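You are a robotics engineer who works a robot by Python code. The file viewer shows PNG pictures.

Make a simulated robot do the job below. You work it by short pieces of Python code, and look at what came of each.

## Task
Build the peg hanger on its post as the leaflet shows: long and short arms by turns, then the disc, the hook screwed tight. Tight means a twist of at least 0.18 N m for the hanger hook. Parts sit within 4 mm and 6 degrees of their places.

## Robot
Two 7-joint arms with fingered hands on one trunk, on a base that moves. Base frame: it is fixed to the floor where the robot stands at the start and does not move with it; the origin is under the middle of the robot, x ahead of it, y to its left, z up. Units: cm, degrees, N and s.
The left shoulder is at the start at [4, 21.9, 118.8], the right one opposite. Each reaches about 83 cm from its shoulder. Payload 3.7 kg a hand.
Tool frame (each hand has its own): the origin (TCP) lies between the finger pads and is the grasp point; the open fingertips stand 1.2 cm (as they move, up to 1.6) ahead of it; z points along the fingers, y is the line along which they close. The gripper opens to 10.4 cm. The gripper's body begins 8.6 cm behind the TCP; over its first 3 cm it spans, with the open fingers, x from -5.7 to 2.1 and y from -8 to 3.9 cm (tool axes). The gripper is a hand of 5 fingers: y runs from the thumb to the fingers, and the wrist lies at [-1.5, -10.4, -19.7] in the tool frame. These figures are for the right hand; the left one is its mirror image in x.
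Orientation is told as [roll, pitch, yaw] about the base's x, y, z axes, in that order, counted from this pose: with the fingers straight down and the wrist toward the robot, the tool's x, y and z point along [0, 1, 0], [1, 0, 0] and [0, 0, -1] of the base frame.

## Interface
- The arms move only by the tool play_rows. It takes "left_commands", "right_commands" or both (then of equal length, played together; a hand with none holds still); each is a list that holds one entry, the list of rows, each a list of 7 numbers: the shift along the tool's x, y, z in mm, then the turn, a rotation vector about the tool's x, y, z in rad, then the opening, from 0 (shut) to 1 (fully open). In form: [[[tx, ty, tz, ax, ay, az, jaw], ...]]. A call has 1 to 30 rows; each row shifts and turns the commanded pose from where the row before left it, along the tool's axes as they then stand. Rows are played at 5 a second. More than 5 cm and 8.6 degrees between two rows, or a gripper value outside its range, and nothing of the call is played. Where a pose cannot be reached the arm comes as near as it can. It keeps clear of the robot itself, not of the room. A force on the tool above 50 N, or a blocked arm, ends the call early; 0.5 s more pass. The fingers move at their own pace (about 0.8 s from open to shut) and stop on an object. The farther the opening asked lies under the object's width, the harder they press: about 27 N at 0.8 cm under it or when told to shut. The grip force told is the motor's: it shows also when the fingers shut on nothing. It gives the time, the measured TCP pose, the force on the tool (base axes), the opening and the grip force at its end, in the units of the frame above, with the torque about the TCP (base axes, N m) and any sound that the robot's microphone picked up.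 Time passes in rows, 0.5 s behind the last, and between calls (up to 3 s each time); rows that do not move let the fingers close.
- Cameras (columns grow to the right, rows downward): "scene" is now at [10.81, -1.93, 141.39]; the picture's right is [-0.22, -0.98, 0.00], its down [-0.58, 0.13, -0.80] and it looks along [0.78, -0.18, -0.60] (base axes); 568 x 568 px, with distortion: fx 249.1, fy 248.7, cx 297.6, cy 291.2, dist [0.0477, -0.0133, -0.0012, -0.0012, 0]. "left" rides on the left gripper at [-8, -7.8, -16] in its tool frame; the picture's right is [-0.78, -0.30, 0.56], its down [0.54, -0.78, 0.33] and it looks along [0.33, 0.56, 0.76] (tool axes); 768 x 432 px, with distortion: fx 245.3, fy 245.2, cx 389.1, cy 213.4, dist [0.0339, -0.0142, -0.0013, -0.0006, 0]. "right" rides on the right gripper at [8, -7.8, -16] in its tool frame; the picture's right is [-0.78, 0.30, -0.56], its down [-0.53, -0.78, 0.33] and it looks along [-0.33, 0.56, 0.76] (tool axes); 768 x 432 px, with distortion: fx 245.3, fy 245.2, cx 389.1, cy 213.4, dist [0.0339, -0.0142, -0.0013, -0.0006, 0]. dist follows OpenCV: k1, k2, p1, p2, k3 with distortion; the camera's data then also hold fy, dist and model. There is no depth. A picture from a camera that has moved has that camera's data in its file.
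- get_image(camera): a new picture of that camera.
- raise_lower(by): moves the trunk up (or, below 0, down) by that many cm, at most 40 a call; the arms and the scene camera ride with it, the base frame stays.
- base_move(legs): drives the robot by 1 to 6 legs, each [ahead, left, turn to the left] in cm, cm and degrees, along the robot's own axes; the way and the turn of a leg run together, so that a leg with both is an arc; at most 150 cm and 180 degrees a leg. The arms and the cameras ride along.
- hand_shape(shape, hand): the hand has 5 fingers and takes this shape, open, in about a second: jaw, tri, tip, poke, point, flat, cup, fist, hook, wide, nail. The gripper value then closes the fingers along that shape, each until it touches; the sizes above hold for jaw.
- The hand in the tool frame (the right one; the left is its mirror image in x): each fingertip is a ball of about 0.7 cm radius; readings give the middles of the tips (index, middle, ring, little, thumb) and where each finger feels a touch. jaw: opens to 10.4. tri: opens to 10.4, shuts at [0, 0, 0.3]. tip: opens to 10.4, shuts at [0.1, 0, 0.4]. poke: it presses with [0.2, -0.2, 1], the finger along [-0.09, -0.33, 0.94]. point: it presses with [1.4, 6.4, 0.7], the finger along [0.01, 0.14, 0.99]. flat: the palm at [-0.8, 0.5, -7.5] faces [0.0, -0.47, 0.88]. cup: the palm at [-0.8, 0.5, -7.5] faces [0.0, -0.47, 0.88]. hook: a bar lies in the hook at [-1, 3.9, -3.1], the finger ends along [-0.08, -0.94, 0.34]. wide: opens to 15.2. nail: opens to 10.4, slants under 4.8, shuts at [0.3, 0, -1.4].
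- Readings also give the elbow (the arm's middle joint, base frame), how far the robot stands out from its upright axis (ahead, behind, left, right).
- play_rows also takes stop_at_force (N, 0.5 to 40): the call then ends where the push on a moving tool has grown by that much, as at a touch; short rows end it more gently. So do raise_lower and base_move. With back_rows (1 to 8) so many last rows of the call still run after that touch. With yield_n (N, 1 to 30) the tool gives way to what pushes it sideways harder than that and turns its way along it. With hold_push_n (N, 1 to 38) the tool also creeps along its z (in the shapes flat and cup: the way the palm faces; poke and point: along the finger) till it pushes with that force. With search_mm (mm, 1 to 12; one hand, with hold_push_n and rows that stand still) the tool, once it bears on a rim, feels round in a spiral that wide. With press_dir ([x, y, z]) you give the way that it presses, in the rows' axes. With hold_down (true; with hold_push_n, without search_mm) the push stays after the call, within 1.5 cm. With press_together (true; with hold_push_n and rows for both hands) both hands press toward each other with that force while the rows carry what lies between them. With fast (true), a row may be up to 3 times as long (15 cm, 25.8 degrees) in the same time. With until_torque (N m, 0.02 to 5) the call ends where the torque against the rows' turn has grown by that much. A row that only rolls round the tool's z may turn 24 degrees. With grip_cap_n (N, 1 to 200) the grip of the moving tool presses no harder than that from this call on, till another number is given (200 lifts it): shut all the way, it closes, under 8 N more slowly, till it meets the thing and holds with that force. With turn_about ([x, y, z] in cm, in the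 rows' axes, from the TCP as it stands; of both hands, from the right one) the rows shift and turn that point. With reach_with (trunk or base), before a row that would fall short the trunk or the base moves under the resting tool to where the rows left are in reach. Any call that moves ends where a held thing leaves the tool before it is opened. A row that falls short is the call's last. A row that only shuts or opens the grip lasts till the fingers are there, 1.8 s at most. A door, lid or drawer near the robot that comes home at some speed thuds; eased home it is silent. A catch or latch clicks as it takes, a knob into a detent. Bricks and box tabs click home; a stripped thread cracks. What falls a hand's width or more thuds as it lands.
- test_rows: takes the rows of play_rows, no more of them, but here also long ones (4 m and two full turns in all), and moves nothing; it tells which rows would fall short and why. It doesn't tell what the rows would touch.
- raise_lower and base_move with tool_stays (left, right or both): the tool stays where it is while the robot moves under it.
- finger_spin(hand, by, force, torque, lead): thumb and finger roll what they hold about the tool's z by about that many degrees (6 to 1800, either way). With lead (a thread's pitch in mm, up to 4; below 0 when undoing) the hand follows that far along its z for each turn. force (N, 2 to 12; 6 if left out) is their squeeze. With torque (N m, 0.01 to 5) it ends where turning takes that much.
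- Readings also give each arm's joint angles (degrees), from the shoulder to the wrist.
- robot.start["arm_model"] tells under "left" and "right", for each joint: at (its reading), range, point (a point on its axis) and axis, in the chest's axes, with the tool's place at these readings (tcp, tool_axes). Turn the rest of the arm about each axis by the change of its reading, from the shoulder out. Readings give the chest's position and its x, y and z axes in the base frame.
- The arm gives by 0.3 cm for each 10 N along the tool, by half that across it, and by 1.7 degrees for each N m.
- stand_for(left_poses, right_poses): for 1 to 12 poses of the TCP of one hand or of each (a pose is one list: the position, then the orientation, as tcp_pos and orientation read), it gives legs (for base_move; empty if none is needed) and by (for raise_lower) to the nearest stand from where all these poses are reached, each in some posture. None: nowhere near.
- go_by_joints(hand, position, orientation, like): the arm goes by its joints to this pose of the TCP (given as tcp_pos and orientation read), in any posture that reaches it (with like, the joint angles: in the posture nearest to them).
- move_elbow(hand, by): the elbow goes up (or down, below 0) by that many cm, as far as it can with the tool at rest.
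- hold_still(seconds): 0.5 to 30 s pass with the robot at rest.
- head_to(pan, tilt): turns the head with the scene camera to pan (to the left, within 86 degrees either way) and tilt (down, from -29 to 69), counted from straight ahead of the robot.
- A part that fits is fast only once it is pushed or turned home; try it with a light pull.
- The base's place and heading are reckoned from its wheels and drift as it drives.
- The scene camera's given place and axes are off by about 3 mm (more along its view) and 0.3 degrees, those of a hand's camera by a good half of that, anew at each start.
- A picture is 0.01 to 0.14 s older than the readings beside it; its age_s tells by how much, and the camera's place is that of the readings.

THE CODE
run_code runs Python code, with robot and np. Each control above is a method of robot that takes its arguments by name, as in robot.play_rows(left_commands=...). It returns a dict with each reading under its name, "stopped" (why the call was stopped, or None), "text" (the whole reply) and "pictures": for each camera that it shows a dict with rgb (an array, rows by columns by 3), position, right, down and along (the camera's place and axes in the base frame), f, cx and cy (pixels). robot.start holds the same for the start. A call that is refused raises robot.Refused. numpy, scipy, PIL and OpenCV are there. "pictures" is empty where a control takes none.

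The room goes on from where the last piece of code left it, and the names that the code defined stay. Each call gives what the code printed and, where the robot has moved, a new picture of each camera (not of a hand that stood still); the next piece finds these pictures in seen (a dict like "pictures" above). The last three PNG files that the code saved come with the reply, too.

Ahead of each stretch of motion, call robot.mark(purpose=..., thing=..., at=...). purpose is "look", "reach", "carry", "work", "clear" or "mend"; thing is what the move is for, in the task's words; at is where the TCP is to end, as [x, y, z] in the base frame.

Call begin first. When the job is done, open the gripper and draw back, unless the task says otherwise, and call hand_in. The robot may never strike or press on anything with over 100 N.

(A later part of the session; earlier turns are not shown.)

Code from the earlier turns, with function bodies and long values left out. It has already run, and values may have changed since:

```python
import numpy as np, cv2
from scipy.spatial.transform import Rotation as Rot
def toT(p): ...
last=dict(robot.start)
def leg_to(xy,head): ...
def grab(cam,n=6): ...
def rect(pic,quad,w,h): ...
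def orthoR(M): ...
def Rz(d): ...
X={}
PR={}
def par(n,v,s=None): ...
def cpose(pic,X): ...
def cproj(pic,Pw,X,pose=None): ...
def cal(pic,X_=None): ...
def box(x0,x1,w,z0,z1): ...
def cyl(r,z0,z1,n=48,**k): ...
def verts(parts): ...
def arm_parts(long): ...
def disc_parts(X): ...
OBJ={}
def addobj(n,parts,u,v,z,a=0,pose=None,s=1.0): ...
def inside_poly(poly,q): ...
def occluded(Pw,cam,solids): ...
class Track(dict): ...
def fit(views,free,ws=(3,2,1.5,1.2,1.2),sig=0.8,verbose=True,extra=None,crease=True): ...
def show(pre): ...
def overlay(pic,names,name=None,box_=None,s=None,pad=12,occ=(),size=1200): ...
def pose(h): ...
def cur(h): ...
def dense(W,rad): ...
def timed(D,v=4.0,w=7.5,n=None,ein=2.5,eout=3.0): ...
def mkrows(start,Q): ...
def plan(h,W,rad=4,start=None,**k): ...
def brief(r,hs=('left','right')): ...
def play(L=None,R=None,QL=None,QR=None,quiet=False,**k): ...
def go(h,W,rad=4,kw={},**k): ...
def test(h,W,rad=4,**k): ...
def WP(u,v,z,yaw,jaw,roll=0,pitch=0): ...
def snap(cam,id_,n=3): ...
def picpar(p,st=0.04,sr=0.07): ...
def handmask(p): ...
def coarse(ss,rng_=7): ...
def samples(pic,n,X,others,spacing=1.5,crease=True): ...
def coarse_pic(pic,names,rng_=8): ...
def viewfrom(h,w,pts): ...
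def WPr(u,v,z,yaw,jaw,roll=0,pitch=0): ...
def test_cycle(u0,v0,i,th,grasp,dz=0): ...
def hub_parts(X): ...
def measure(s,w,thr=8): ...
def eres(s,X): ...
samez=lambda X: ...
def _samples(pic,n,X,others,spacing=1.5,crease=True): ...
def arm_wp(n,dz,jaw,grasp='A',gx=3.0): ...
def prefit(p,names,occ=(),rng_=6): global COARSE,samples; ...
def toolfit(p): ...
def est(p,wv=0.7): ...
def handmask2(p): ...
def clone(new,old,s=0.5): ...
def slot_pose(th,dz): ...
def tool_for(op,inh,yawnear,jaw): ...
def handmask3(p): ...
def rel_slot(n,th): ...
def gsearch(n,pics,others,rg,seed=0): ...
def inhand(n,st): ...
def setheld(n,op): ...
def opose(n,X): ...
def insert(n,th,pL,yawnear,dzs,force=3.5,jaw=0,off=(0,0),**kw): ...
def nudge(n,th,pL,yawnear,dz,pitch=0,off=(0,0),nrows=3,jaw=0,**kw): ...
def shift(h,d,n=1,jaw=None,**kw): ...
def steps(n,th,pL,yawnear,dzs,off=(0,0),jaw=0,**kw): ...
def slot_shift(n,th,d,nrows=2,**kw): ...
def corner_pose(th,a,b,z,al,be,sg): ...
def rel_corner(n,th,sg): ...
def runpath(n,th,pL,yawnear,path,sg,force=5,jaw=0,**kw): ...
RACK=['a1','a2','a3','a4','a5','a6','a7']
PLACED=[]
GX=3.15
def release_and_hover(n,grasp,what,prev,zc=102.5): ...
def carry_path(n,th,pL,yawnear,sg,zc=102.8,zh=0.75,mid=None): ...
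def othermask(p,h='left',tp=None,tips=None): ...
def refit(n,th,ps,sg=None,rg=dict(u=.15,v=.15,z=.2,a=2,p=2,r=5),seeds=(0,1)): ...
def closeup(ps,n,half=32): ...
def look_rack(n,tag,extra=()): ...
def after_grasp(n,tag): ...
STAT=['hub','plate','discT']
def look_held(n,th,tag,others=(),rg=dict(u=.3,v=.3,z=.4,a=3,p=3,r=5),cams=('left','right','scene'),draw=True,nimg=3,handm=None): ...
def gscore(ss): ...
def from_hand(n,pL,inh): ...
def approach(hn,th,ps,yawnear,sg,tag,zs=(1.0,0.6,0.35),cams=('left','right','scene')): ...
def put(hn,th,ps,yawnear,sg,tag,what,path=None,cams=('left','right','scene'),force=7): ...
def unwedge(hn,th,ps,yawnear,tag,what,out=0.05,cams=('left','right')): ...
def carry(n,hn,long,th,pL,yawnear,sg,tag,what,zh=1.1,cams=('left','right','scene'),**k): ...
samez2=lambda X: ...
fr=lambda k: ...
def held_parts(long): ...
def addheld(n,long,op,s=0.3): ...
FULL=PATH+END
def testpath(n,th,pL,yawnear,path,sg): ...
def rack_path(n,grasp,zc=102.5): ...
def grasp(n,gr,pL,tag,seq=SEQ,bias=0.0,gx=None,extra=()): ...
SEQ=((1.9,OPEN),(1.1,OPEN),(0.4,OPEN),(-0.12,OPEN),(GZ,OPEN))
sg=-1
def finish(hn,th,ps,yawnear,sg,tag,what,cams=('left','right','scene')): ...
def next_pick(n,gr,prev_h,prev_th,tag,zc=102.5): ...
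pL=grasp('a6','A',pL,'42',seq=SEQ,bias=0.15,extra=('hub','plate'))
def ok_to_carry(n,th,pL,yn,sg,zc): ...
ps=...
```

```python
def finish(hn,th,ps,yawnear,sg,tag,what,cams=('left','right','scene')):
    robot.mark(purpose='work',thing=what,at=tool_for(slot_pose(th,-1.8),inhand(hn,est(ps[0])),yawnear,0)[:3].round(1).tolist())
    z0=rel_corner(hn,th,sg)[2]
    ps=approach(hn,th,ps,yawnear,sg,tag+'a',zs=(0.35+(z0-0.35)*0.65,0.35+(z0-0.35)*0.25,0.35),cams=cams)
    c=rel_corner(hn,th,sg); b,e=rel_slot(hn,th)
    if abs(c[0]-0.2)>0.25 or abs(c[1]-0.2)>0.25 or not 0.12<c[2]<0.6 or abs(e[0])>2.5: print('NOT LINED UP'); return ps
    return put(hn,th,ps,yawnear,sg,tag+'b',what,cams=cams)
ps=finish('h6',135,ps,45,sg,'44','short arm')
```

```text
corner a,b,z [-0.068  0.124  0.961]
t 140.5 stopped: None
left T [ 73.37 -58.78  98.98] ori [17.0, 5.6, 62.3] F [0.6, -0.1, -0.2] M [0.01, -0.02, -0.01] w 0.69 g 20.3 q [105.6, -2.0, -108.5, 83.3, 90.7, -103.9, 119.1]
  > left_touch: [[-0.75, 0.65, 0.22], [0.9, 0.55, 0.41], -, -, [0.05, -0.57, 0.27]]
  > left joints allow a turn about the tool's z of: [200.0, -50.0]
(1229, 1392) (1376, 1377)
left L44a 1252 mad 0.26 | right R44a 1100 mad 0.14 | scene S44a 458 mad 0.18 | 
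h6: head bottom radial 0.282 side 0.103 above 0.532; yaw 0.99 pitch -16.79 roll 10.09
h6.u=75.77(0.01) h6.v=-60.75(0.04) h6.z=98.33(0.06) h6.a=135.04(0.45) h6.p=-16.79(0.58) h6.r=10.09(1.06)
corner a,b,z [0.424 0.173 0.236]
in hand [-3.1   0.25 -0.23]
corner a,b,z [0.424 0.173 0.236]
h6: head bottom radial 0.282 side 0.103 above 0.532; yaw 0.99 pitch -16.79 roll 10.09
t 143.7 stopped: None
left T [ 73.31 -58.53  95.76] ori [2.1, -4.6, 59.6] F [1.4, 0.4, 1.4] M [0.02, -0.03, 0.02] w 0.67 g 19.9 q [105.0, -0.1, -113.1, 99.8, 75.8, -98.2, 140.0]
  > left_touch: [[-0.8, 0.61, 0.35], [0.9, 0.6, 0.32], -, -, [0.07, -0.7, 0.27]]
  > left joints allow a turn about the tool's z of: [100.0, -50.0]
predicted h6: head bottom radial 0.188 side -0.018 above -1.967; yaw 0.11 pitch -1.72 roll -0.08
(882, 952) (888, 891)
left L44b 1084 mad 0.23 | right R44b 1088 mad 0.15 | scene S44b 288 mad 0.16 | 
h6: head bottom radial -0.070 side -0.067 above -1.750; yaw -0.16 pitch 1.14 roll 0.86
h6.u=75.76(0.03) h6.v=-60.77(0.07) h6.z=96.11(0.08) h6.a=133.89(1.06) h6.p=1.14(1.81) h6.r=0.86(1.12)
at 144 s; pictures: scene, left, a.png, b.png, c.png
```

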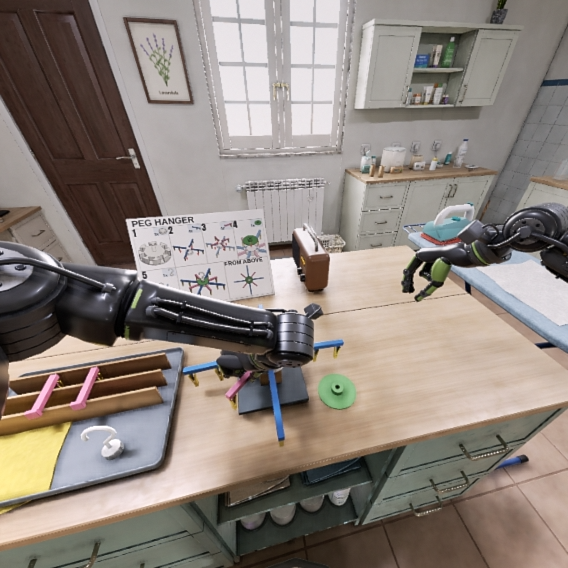

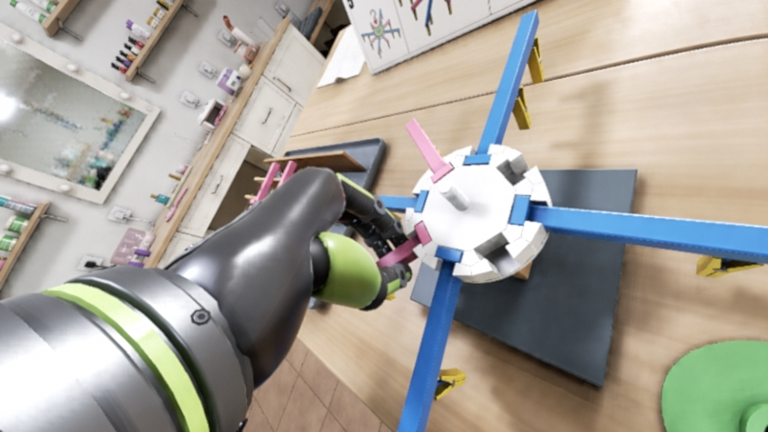

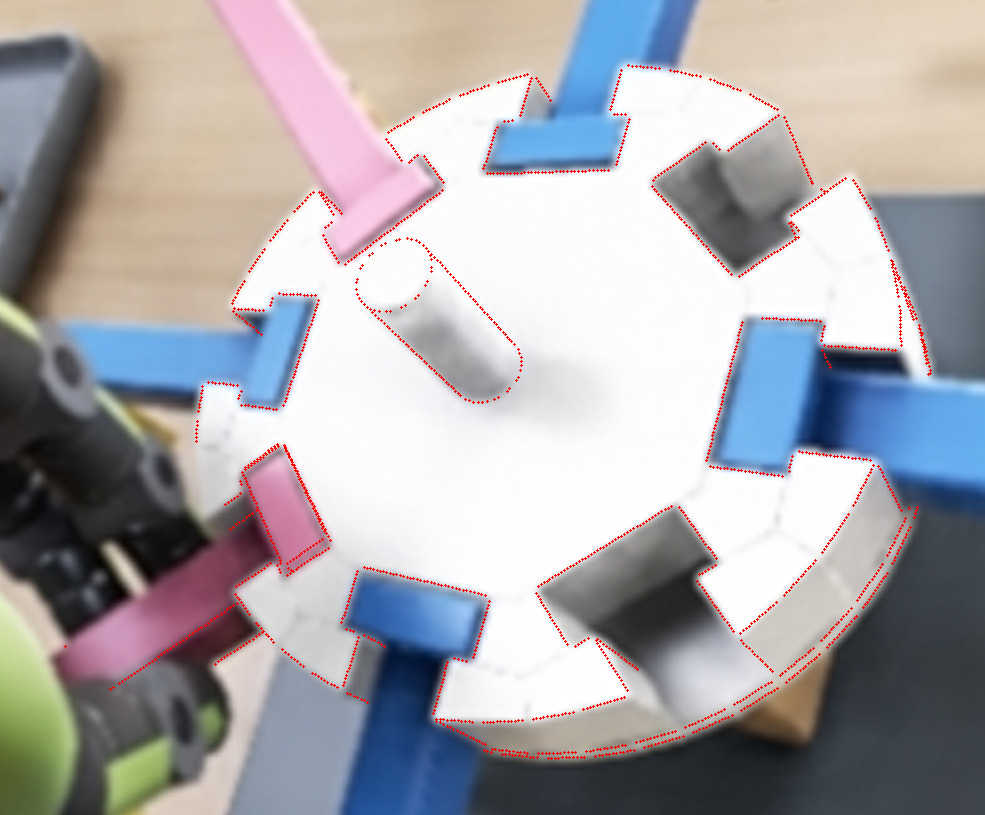

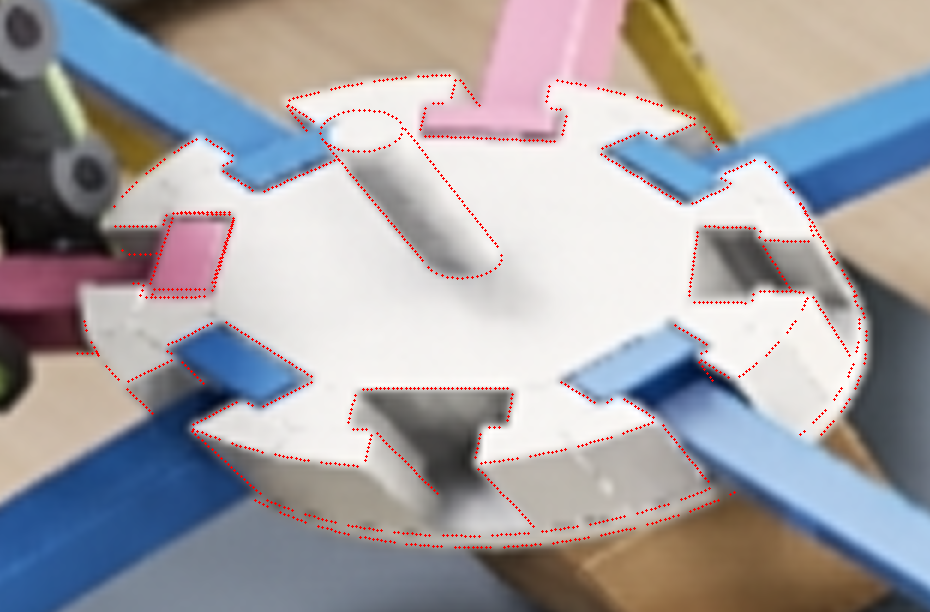

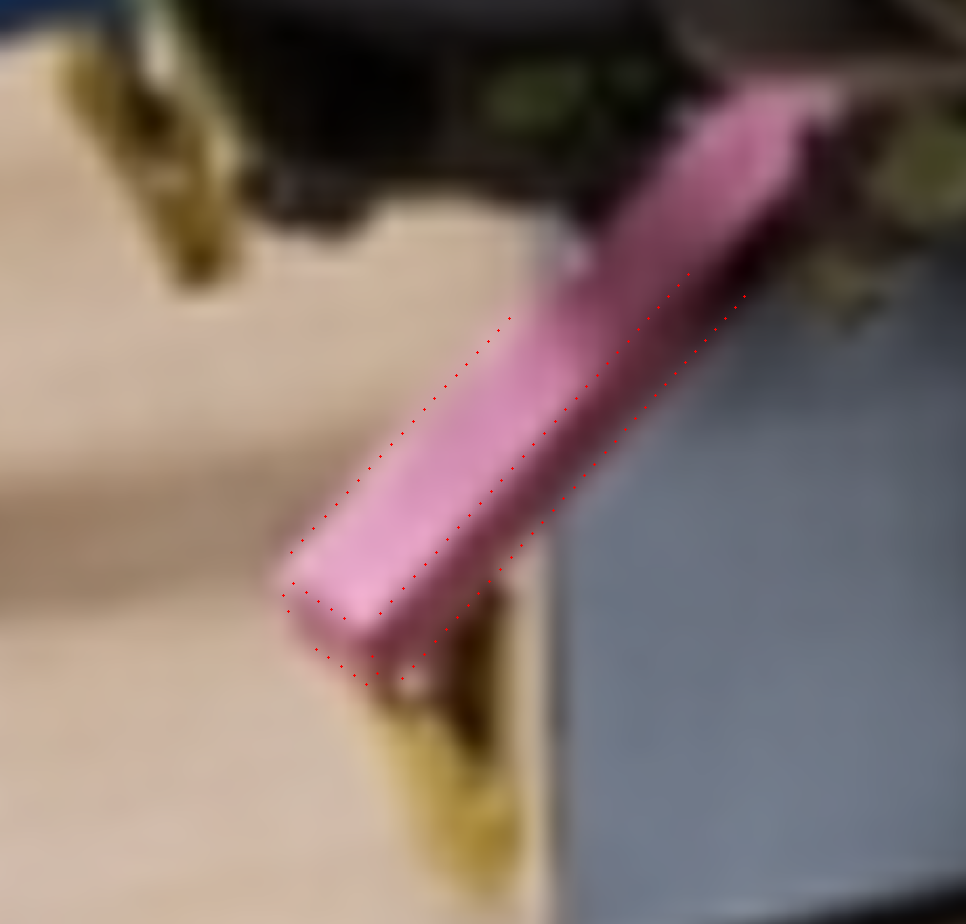

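```python
pL=next_pick('a5','B','h6',135,'45')
```

```text
15 rows: every row is in reach
opened 2.1 None [-0.7, -0.4, 0.3]
t 148.3 stopped: None
left T [ 79.11 -25.54  95.82] ori [0.0, 0.3, 110.8] F [0.3, 0.5, -0.1] M [-0.04, -0.03, 0.0] w 2.14 g 0.1 q [108.9, 40.3, -124.1, 92.2, 80.9, -96.9, 141.5]
  > left joints allow a turn about the tool's z of: [280.0, -60.0]
[0.  0.5]
left L45 285 mad 0.12 | 
{'a3': [0.0, 0.01, -0.52], 'a5': [-0.02, 0.01, -0.84]}
L45.tx=0.00(0.06) L45.rx=-0.01(0.11) L45.ty=-0.04(0.07) L45.ry=-0.04(0.11) L45.tz=0.04(0.08) L45.rz=0.05(0.11)
tool [ 79.17 -25.49  95.97] [-1.000e-01  3.000e-01  1.108e+02  2.000e-01] aim [ 79.29 -25.36  93.59]
at 148 s; pictures: scene, left, a.png
```

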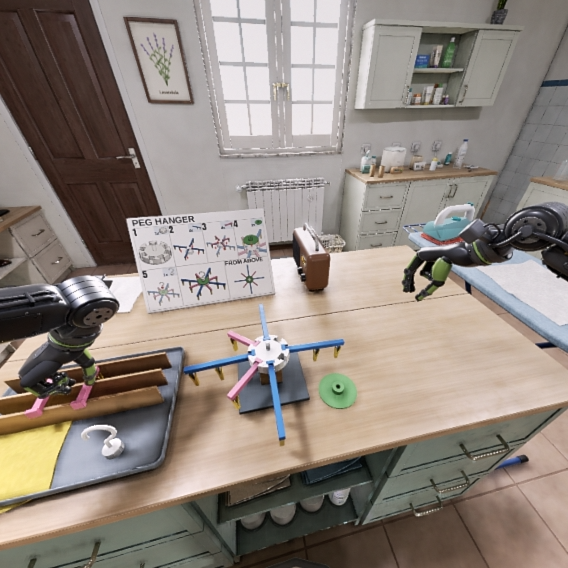

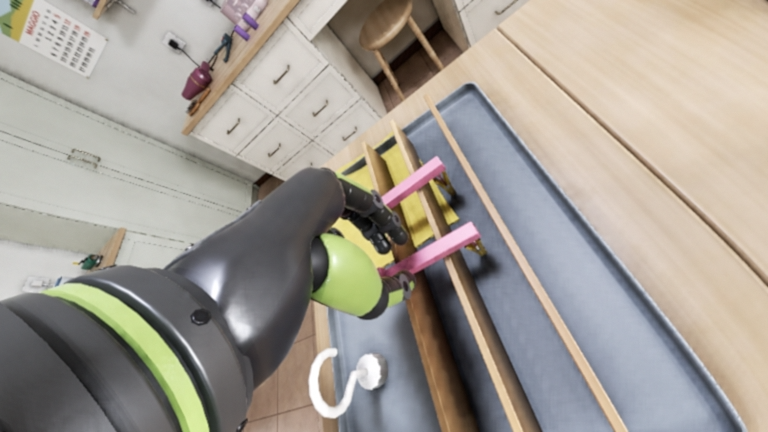

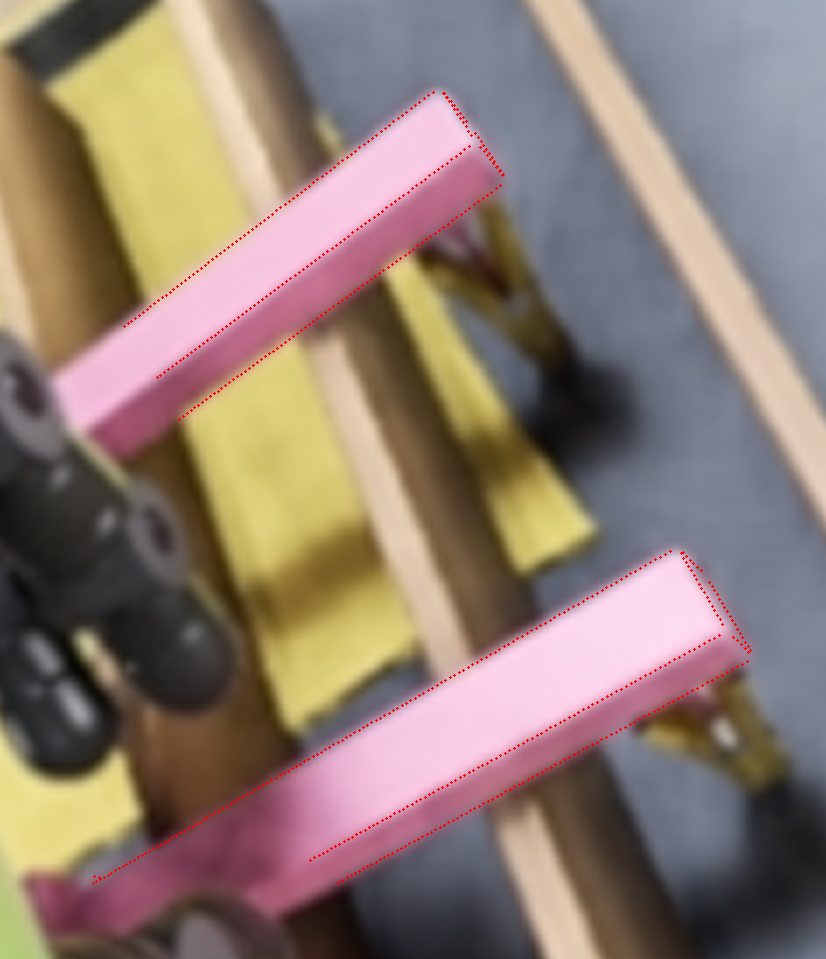

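```python
L45=pL
pL=grasp('a5','B',pL,'46',seq=SEQ,bias=0.1,gx=3.3)
sg=-1
if pL:
    if not ok_to_carry('a5',-45,pL,45,sg,106):
        sg=1; print(ok_to_carry('a5',-45,pL,45,sg,106))
    else:
        L46=pL; INH=inhand('a5',est(pL))
        ps=carry('a5','h7',0,-45,pL,45,sg,'47','short arm',zc=106)
```

```text
t 150.1 stopped: None
left T [ 79.47 -25.23  93.3 ] ori [-0.1, -0.2, 110.1] F [-0.6, -0.2, -0.1] M [0.02, 0.02, -0.01] w 2.14 g 0.0 q [105.4, 39.3, -124.6, 90.3, 78.6, -94.5, 142.0]
  > left joints allow a turn about the tool's z of: [110.0, -60.0]
depth short by 0.12
t 151.6 stopped: None
left T [ 79.5  -25.25  93.32] ori [-0.1, -0.3, 110.1] F [-0.7, -0.4, 0.2] M [0.0, -0.01, -0.03] w 0.78 g 20.5 q [105.4, 39.3, -124.6, 90.3, 78.6, -94.6, 142.0]
  > left_mean force: [0.13, 0.18, 0.35]
  > left_touch: [[-0.85, 0.4, 0.33], [0.82, 0.58, 0.33], -, -, [0.03, -0.57, 0.27]]
  > right_mean force: [-0.05, 0.02, 0.07]
  > left joints allow a turn about the tool's z of: [110.0, -60.0]
[-1.  2.]
(353, 499)
left L46 142 mad 0.26 | 
tool [ 79.66 -25.25  93.35] in hand [ 3.45  0.29 -0.26] yaw -174.9
21 rows: every row is in reach
20 rows
t 156.1 stopped: None
left T [ 82.23 -67.85  99.67] ori [-16.2, -8.5, 69.0] F [0.3, -0.2, 0.6] M [0.02, 0.01, 0.0] w 0.76 g 19.6 q [93.1, -10.5, -98.2, 74.3, 52.8, -105.1, 137.4]
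  > left_touch: [[-0.64, 0.57, 0.41], [0.89, 0.66, 0.32], -, -, [-0.04, -0.61, 0.3]]
  > left joints allow a turn about the tool's z of: [110.0, -40.0]
(795, 1058) (1031, 1046)
left L47 603 mad 0.22 | right R47 1144 mad 0.16 | scene S47 404 mad 0.17 | 
h7: head bottom radial -0.462 side -0.288 above 1.479; yaw 5.90 pitch -11.01 roll 1.40
h7.u=79.70(0.04) h7.v=-65.44(0.05) h7.z=99.32(0.08) h7.a=-40.04(0.58) h7.p=-11.01(0.65) h7.r=1.40(0.70)
corner a,b,z [-0.295 -0.264  1.348]
in hand [ 3.57  0.16 -0.55]
at 156 s; pictures: scene, left, a.png, b.png, c.png
```

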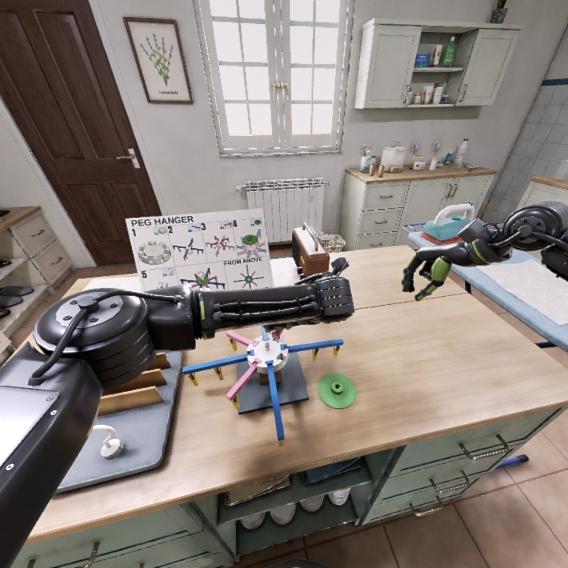

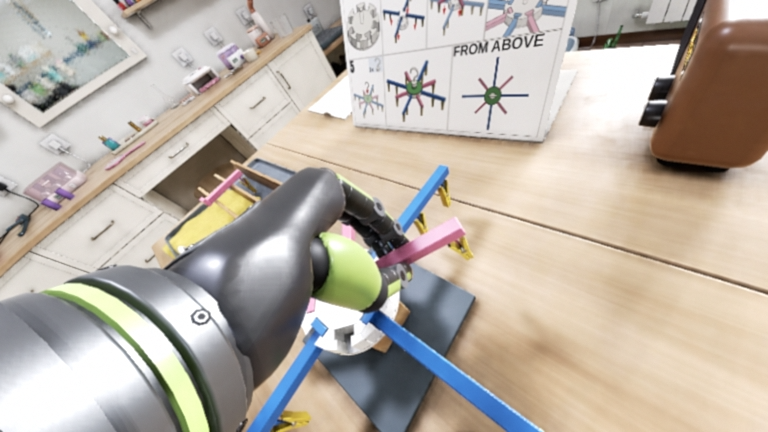

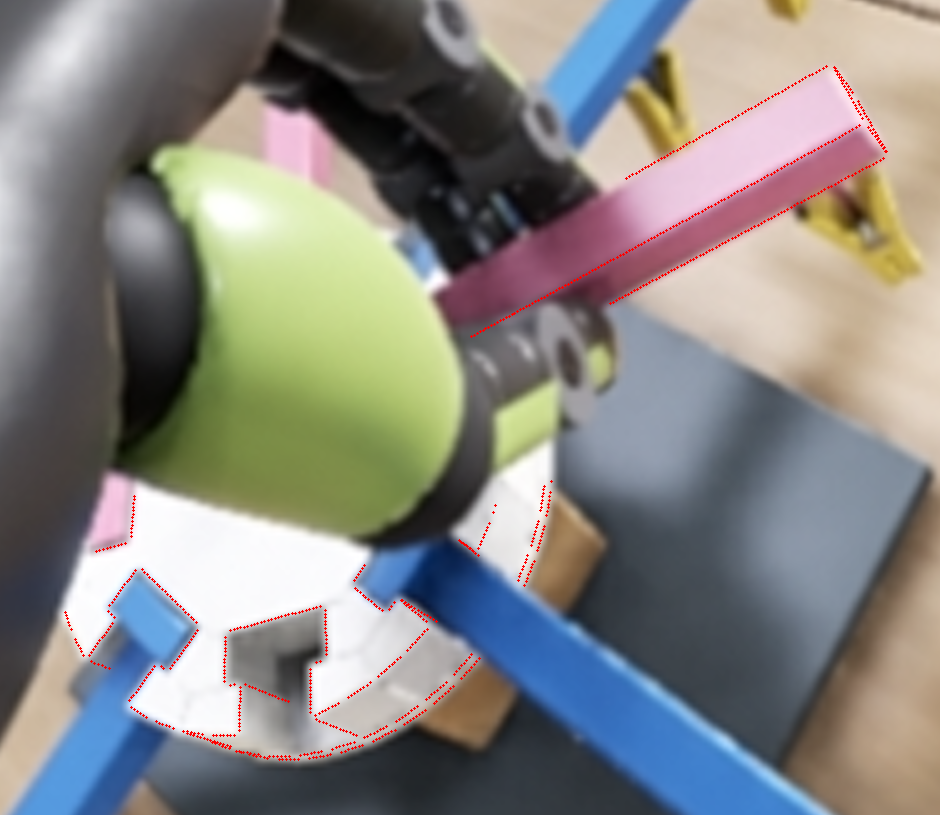

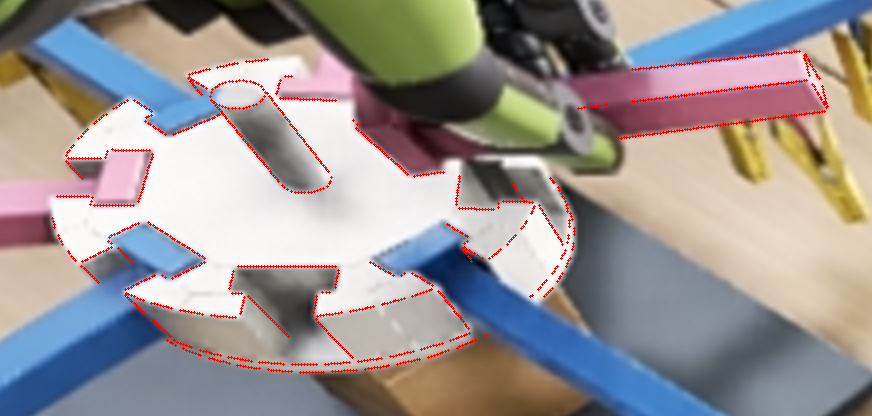

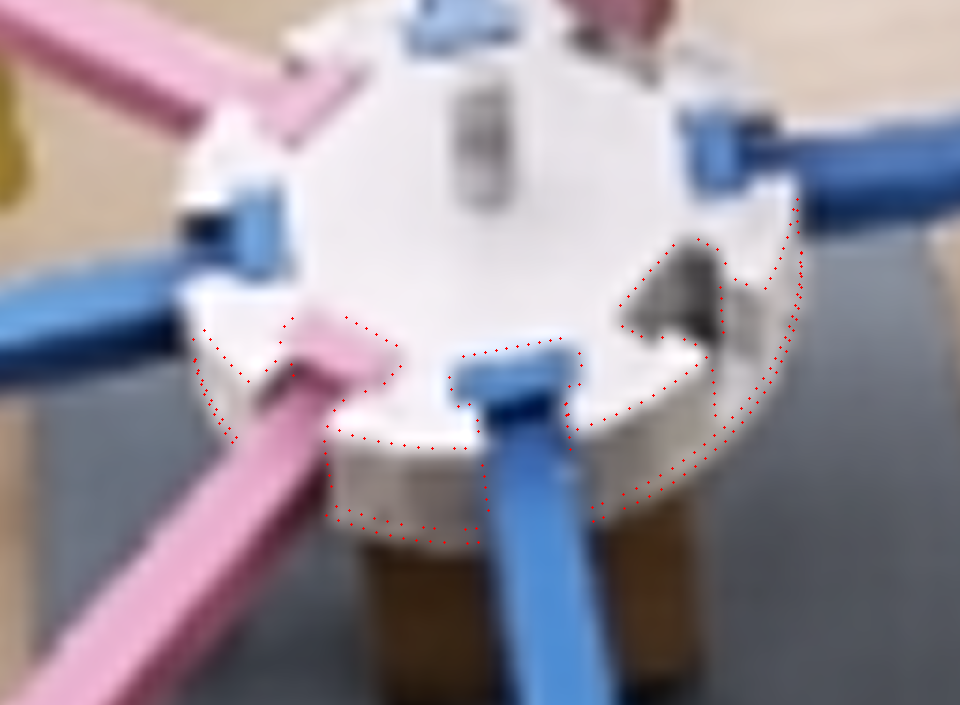

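```python
refit('h7',-45,ps,sg,rg=dict(u=.2,v=.2,z=.25,a=3,p=3,r=6))
robot.mark(purpose='work',thing='short arm',at=tool_for(slot_pose(-45,-1.8),inhand('h7',est(ps[0])),45,0)[:3].round(1).tolist())
testpath('h7',-45,ps[0],45,[(0.2,0.2,0.5,15,10)]+FULL,sg)
# keep the in-hand roll near what the other arms showed (about 5 degrees)
st=est(ps[0]); inh=inhand('h7',st); print(inh[0].round(2),Rot.from_matrix(np.diag([-1,1,-1.]).T@inh[1]).as_euler('ZYX',degrees=True).round(1))
closeup(ps[:2],'h7',40)
```

```text
(1050, 1054) h7: head bottom radial -0.468 side -0.268 above 1.526; yaw 5.49 pitch -10.80 roll 1.24
(1040, 1041) h7: head bottom radial -0.471 side -0.261 above 1.516; yaw 5.36 pitch -10.89 roll 1.18
left L47 325 mad 0.16 | right R47 525 mad 0.14 | scene S47 106 mad 0.19 | 
h7: head bottom radial -0.479 side -0.270 above 1.455; yaw 5.86 pitch -10.98 roll 1.58
h7.u=79.70(0.04) h7.v=-65.42(0.05) h7.z=99.30(0.08) h7.a=-40.09(0.62) h7.p=-10.98(0.69) h7.r=1.58(0.71)
corner a,b,z [-0.313 -0.245  1.321]
every row is in reach
[73.65, -23.65, 120.29] [ 45.35 -47.8  118.8 ] [[0.96, -0.3, 0.0], [0.3, 0.96, -0.0], [-0.0, 0.0, 1.0]]
[ 3.55  0.16 -0.56] [ 0.   5.1 -7. ]
at 156 s; pictures: scene, a.png
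```

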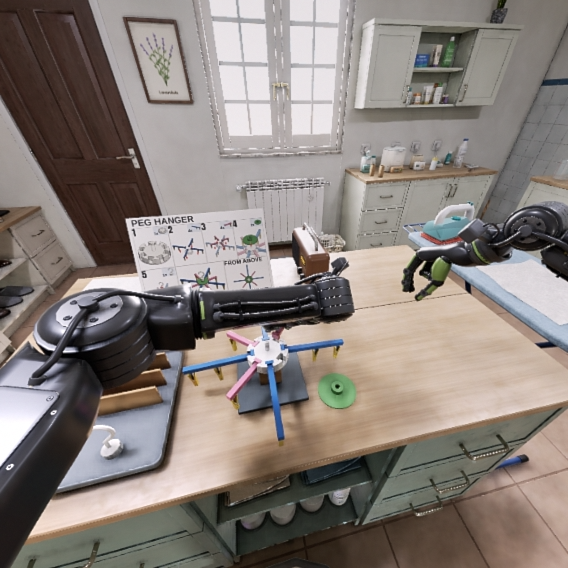

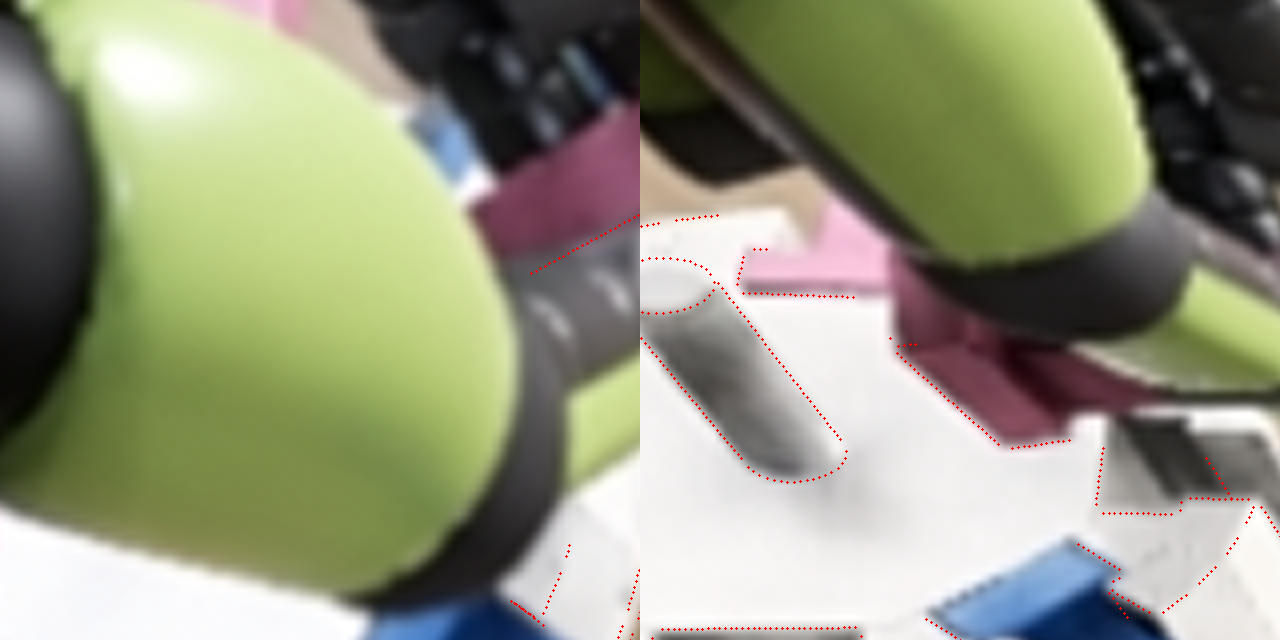

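```python
ps=approach('h7',-45,ps,45,sg,'48',zs=(1.05,0.7,0.4))
closeup(ps[:2],'h7',40)
```

```text
t 157.2 stopped: None
left T [ 82.72 -68.28  99.07] ori [-20.7, -15.9, 66.0] F [0.5, -0.9, 0.6] M [-0.02, -0.03, -0.04] w 0.76 g 19.4 q [88.1, -10.5, -98.1, 78.0, 38.7, -107.7, 137.1]
  > left_touch: [[-0.7, 0.58, 0.4], [0.92, 0.56, 0.28], -, -, [0.01, -0.62, 0.34]]
  > left joints allow a turn about the tool's z of: [130.0, -50.0]
(754, 828) (815, 816)
left L48 566 mad 0.19 | right R48 1030 mad 0.16 | scene S48 266 mad 0.18 | 
h7: head bottom radial 0.245 side 0.128 above 0.916; yaw 0.19 pitch -13.87 roll 10.11
h7.u=80.35(0.11) h7.v=-65.73(0.08) h7.z=98.73(0.13) h7.a=-45.75(0.99) h7.p=-13.87(0.96) h7.r=10.11(0.74)
Traceback (most recent call last):
  File "code85", line 2, in <module>
    ps=approach('h7',-45,ps,45,sg,'48',zs=(1.05,0.7,0.4))
  File "code62", line 10, in approach
    ps=look_held(hn,th,tag,others=PLACED,rg=dict(u=.25,v=.25,z=.25,a=2,p=2,r=3),cams=cams); rel_corner(hn,th,sg); print('in hand',inhand(hn,est(ps[0]))[0].round(2)); return ps
  File "code60", line 23, in look_held
    for p,f in zip(ps,('a.png','b.png','c.png')): overlay(p,['hub',n],f,occ=others,size=1000)
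                                                  ~~~~~~~^^^^^^^^^^^^^^^^^^^^^^^^^^^^^^^^^^^^
  File "code10", line 141, in overlay
    if box_ is None: box_=(int(Q[:,0].min()-pad),int(Q[:,1].min()-pad),int(Q[:,0].max()+pad),int(Q[:,1].max()+pad))
                               ~~~~~~~~~~^^
ValueError: zero-size array to reduction operation minimum which has no identity
at 157 s; pictures: scene, left, a.png, b.png
```

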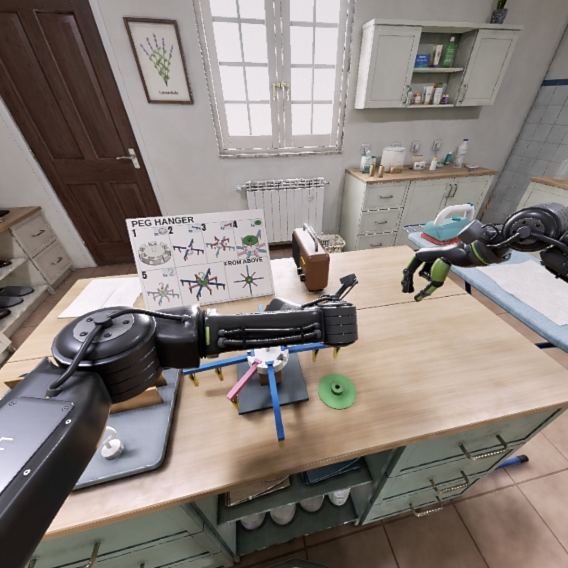

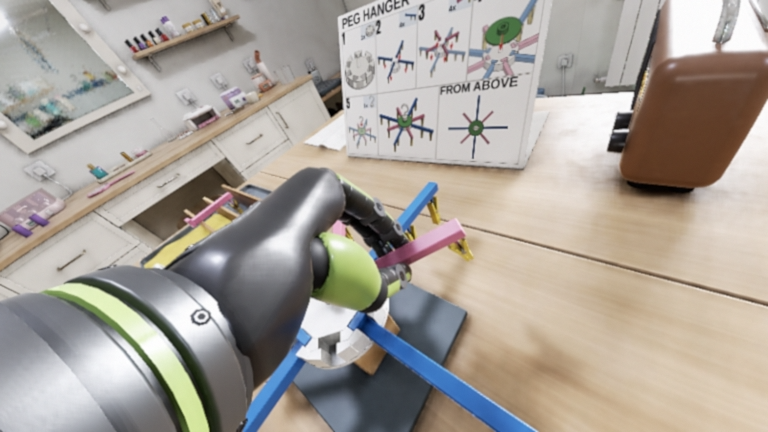

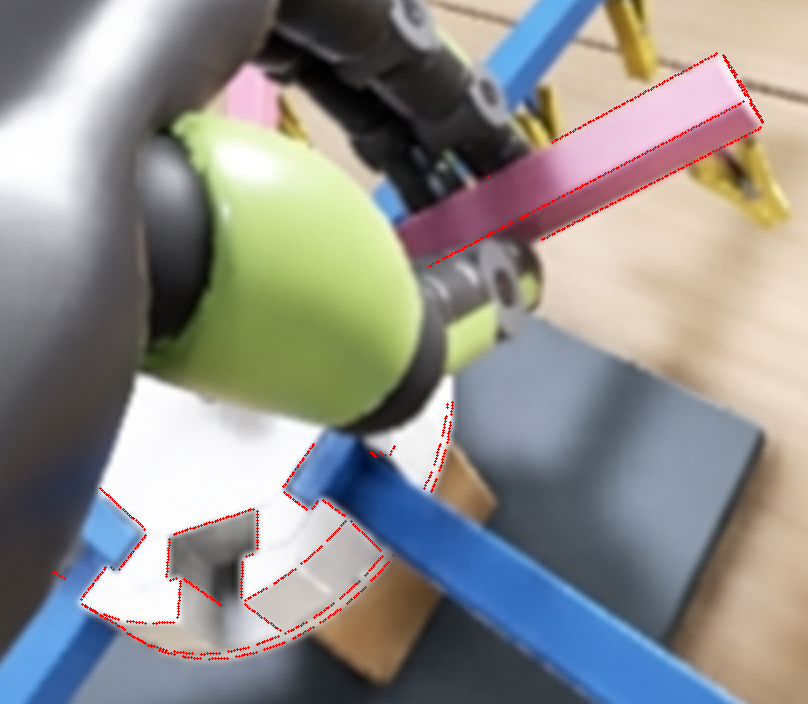

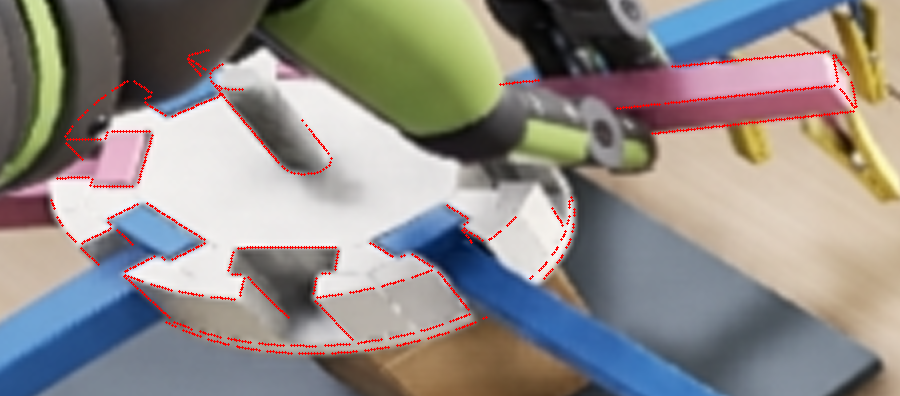

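```python
ps47=ps; fit48={k:X[k] for k in X if k.startswith('h7.')}
# in-camera pose from the earlier set
X.update({'h7.u':79.70,'h7.v':-65.42,'h7.z':99.30,'h7.a':-40.09,'h7.p':-10.98,'h7.r':1.58})
LM=STAT+['h1','h3','h4']
ps=[]
for c in ('left','right'):
    p=snap(c,c[0].upper()+'48',4); picpar(p,0.1,0.12); handmask3(p) if c=='left' else othermask(p)
    prefit(p,STAT,PLACED,4); ps.append(p)
clone('h7b','h7'); OBJ['h7b']['parts']=held_parts(0)
for k,v in fit48.items(): par(k.replace('h7','h7b'),v,0.5 if k[-1] in 'uvz' else 4)
def same_in_hand(X):
    out=[]
    for p,n in ((ps47[0],'h7'),(ps[0],'h7b')):
        c,Rc=cpose(p,X); t,R=opose(n,X); out.append(np.r_[Rc.T@(t-c),Rc.T@(t+R@[9,0,0]-c),Rc.T@(t+R@[0,0,3]-c)])
    return (out[0]-out[1])/0.04
for n in ('h1','h3','h4'):
    for k,s in zip('uvzapr',(0.04,0.04,0.04,1,1,1)): PR[f'{n}.{k}']=(X[f'{n}.{k}'],s)
V=[(p,LM+['h7'],PLACED) for p in ps47]+[(p,LM+['h7b'],PLACED) for p in ps]; ids={p['id'] for p,*_ in V}
fit(V,lambda k:k.split('.')[0] in ids|{'h7','h7b','h1','h3','h4'},ws=(2,1.5,1.2,1.2),extra=[same_in_hand])
rel_corner('h7',-45,sg); rel_slot('h7b',-45); rel_corner('h7b',-45,sg); show(['h7b','L47','L48'])
print(inhand('h7b',est(ps[0]))[0].round(2))
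overlay(ps[0],LM+['h7b'],'a.png',box_=(240,150,560,432),occ=PLACED);overlay(ps[1],['hub','h7b'],'b.png',occ=PLACED);
```

```text
left L47 1278 mad 0.22 | right R47 1646 mad 0.17 | scene S47 644 mad 0.15 | left L48 1294 mad 0.21 | right R48 1519 mad 0.16 | 
corner a,b,z [-0.298 -0.258  1.364]
h7b: head bottom radial 0.280 side 0.173 above 0.847; yaw -0.27 pitch -14.63 roll 10.15
corner a,b,z [0.391 0.251 0.562]
h7b.u=80.40(0.05) h7b.v=-65.71(0.04) h7b.z=98.66(0.06) h7b.a=-46.22(0.54) h7b.p=-14.63(0.51) h7b.r=10.15(0.62)
L47.tx=0.10(0.02) L47.rx=-0.14(0.07) L47.ty=0.03(0.03) L47.ry=0.01(0.05) L47.tz=0.14(0.02) L47.rz=-0.11(0.04)
L48.tx=0.12(0.02) L48.rx=-0.03(0.07) L48.ty=0.06(0.03) L48.ry=0.13(0.04) L48.tz=0.15(0.02) L48.rz=-0.05(0.04)
[ 3.55  0.16 -0.61]
at 157 s; pictures: a.png, b.png
```

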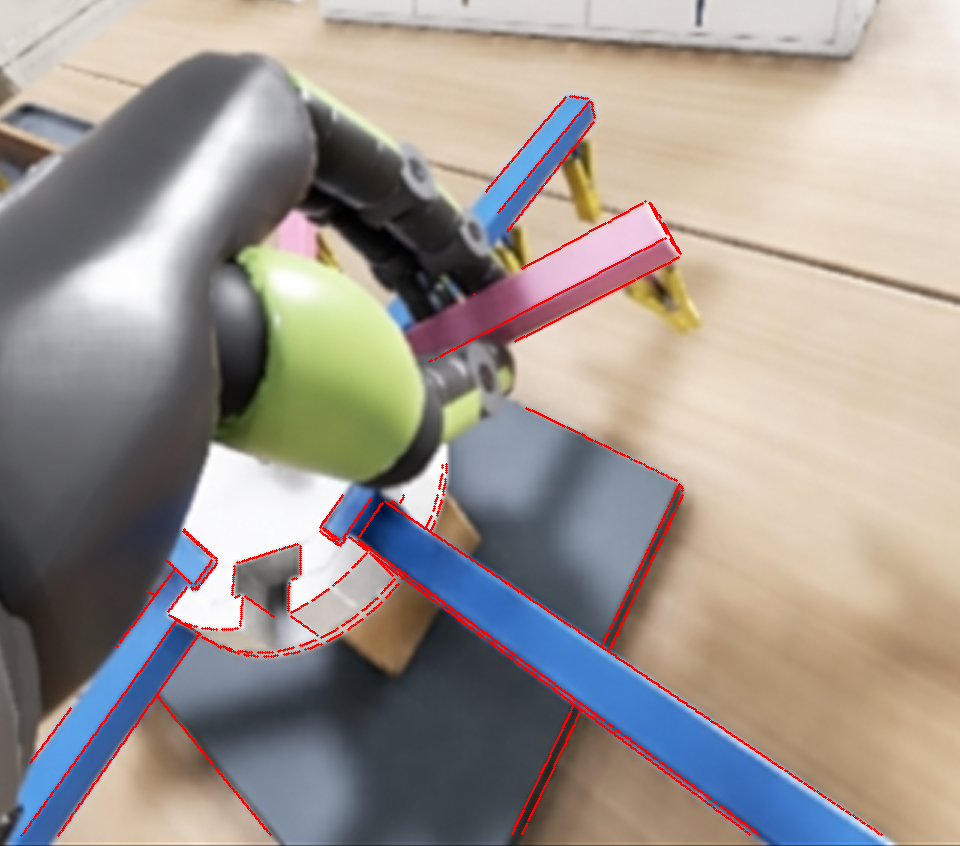

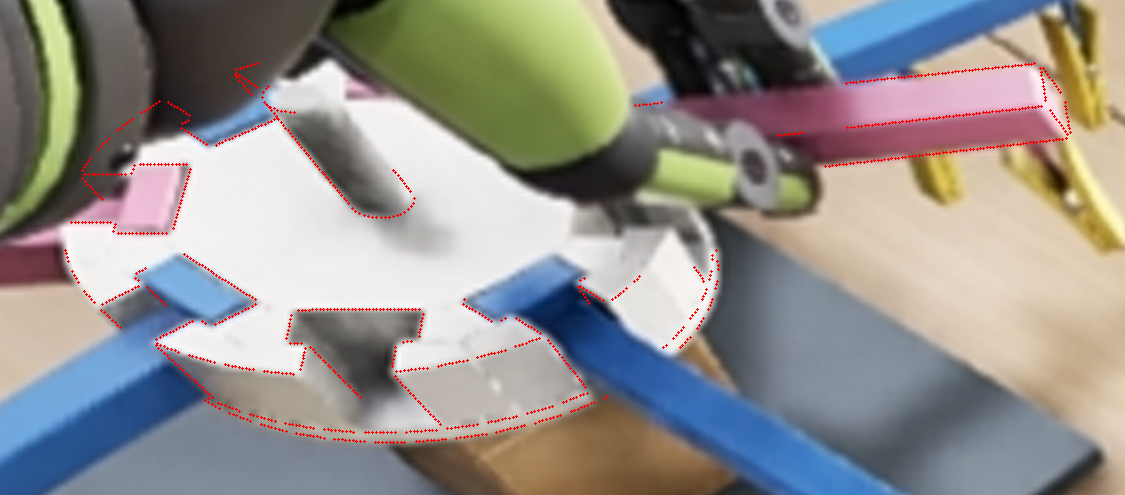

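```python
import inspect
print(FULL, PLACED, RACK, SEQ)
print(toT(np.array(last['left']['tcp_pos'])) if 'left' in last else list(last.keys()))
```

```text
[(0.2, 0.2, 0.12, 15, 10), (0.2, 0.2, -0.05, 15, 10), (0.17, 0.18, -0.2, 15, 10), (0.1, 0.1, -0.28, 15, 10), (0.07, -0.05, -0.35, 15, 10), (0.11, -0.03, -0.48, 13, 8), (0.12, 0.01, -0.6, 9, 5), (0.11, 0.04, -0.73, 5, 2), (0.1, 0.055, -0.92, 2, 0), (0.1, 0.055, -1.2, 1.5, 0), (0.1, 0.055, -1.5, 1.5, 0), (0.1, 0.055, -1.72, 1.5, 0), (0.1, 0.055, -1.88, 1.5, 0), (0.1, 0.055, -2.0, 1.5, 0)] ['h1', 'h2', 'h3', 'h4', 'h5', 'h6'] ['a3'] ((1.9, 0.185), (1.1, 0.185), (0.4, 0.185), (-0.12, 0.185), (-0.38, 0.185))
['stopped', 'text', 'clock', 'left_tcp_pos', 'left_orientation', 'left_contact_force', 'left_ft_torque', 'left_grip_width', 'left_grasp_force', 'left_shape', 'left_fingertips', 'left_joint angles', 'left_elbow', 'right_tcp_pos', 'right_orientation', 'right_contact_force', 'right_ft_torque', 'right_grip_width', 'right_grasp_force', 'right_shape', 'right_fingertips', 'right_joint angles', 'right_elbow', 'trunk travel left (down, up)', 'robot x, y, heading', 'stands out', 'chest position', 'chest axes', 'head pan, tilt', 'pictures', 'arm_model', "right joints allow a turn about the tool's z of", 'left_mean force', 'right_mean force', 'right_touch', 'heard', 'stopped in leg 1', "left joints allow a turn about the tool's z of", 'left_touch', 'stopped in row 5 (left hand)', 'stopped in row 8 (left hand)', 'stopped in row 13 (left hand)']
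at 157 s; pictures: none, as the robot has not moved
```

```python
rel_corner('h7b',-45,-1); print([p['id'] for p in ps])
```

```text
corner a,b,z [0.391 0.251 0.562]
['L48', 'R48']
at 157 s; pictures: none, as the robot has not moved
```

```python
ps=put('h7b',-45,ps,45,-1,'49','short arm',path=[(0.22,0.2,0.33,15,10)]+FULL,cams=('left','right'))
```

```text
t 160.7 stopped: None
left T [ 82.77 -68.38  95.7 ] ori [-6.8, -6.9, 62.1] F [0.4, -1.2, 1.8] M [0.01, -0.01, -0.02] w 0.75 g 19.8 q [84.8, -12.8, -93.2, 65.5, 45.5, -104.6, 121.5]
  > left_touch: [[-0.73, 0.48, 0.3], [0.99, 0.56, 0.31], -, -, [0.14, -0.65, 0.28]]
  > left joints allow a turn about the tool's z of: [180.0, -20.0]
predicted h7b: head bottom radial -0.003 side -0.070 above -1.965; yaw -0.05 pitch -1.35 roll 0.52
(732, 764) (660, 661)
left L49 583 mad 0.16 | right R49 926 mad 0.15 | 
h7b: head bottom radial -0.058 side 0.089 above -1.827; yaw -0.93 pitch 1.22 roll -1.16
h7b.u=80.47(0.07) h7b.v=-65.59(0.08) h7b.z=96.04(0.15) h7b.a=-46.87(0.77) h7b.p=1.22(1.17) h7b.r=-1.16(0.70)
at 161 s; pictures: scene, left, a.png, b.png
```

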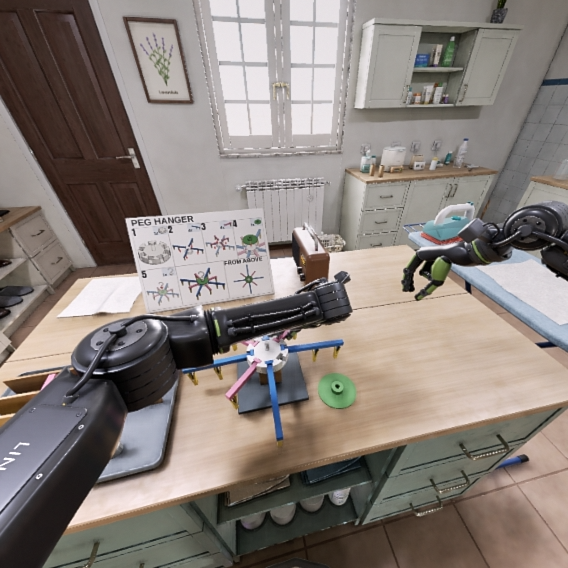

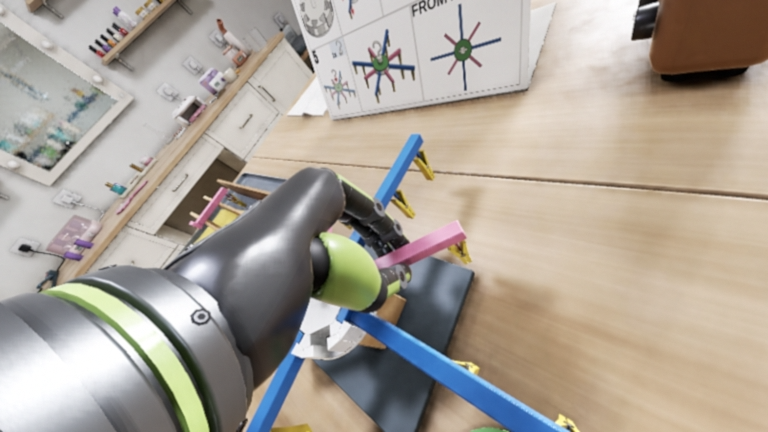

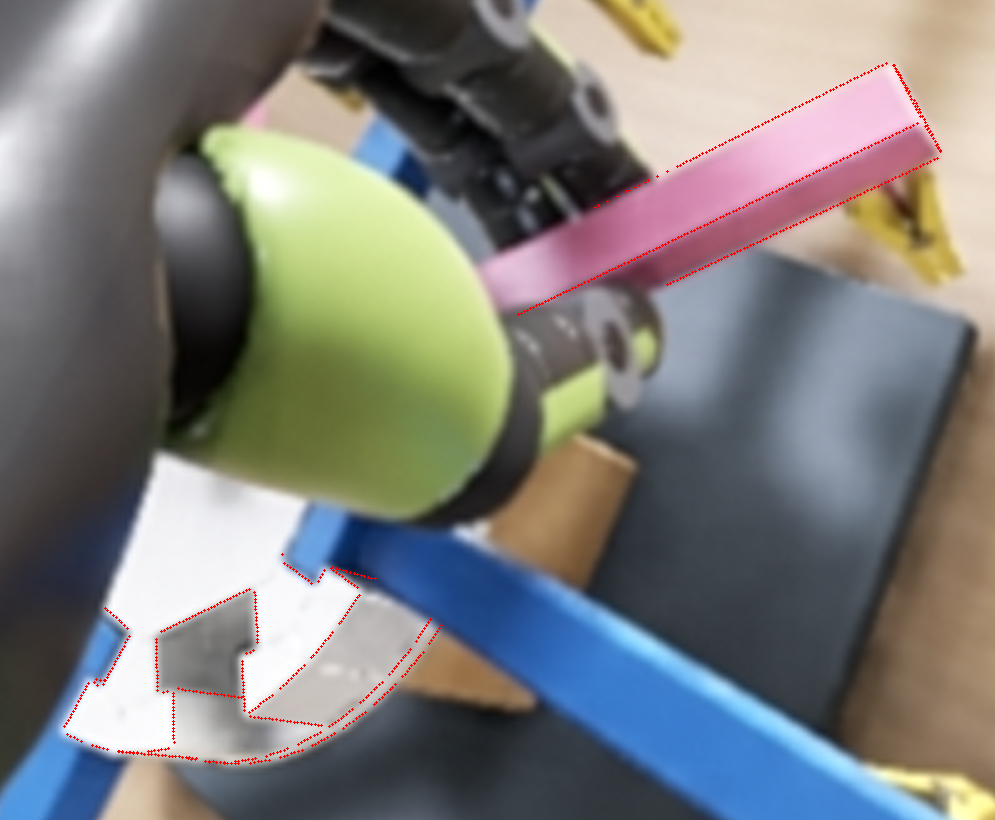

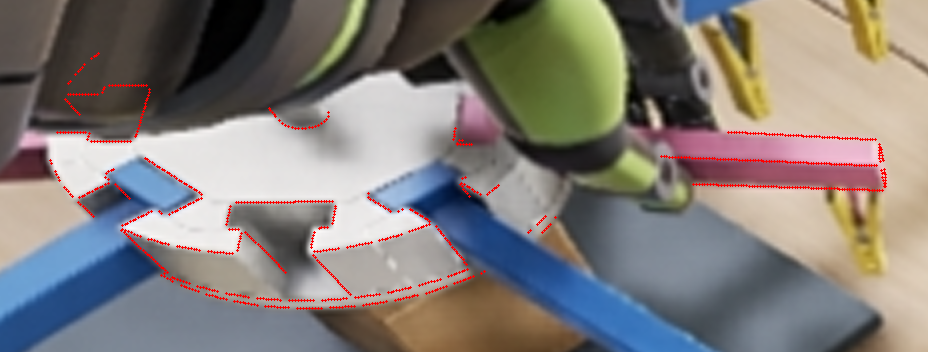

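```python
st,W=rack_path('a3','B',zc=102.5)
print(toT(st[:3]).round(2),st[3:].round(1))
for w in W: print(toT(w[:3]).round(2),w[3:].round(2))
r=test('left',W+[arm_wp('a3',-0.4,0.1,'B',GX)],[3,4,0.1],start=st)
show('a3')
```

```text
[ 82.77 -68.38  95.7 ] [-6.8 -6.9 62.1  0.2]
[ 82.77 -68.38 102.5 ] [-3.4  -3.45 62.1   0.18]
[ 79.32 -17.94 102.5 ] [  0.     0.   112.2    0.18]
[ 79.32 -17.94  96.19] [  0.     0.   112.2    0.18]
19 rows: every row is in reach
a3.u=76.18(0.03) a3.v=-18.20(0.05) a3.z=93.59(0.13) a3.a=4.80(0.32)
at 161 s; pictures: scene
```

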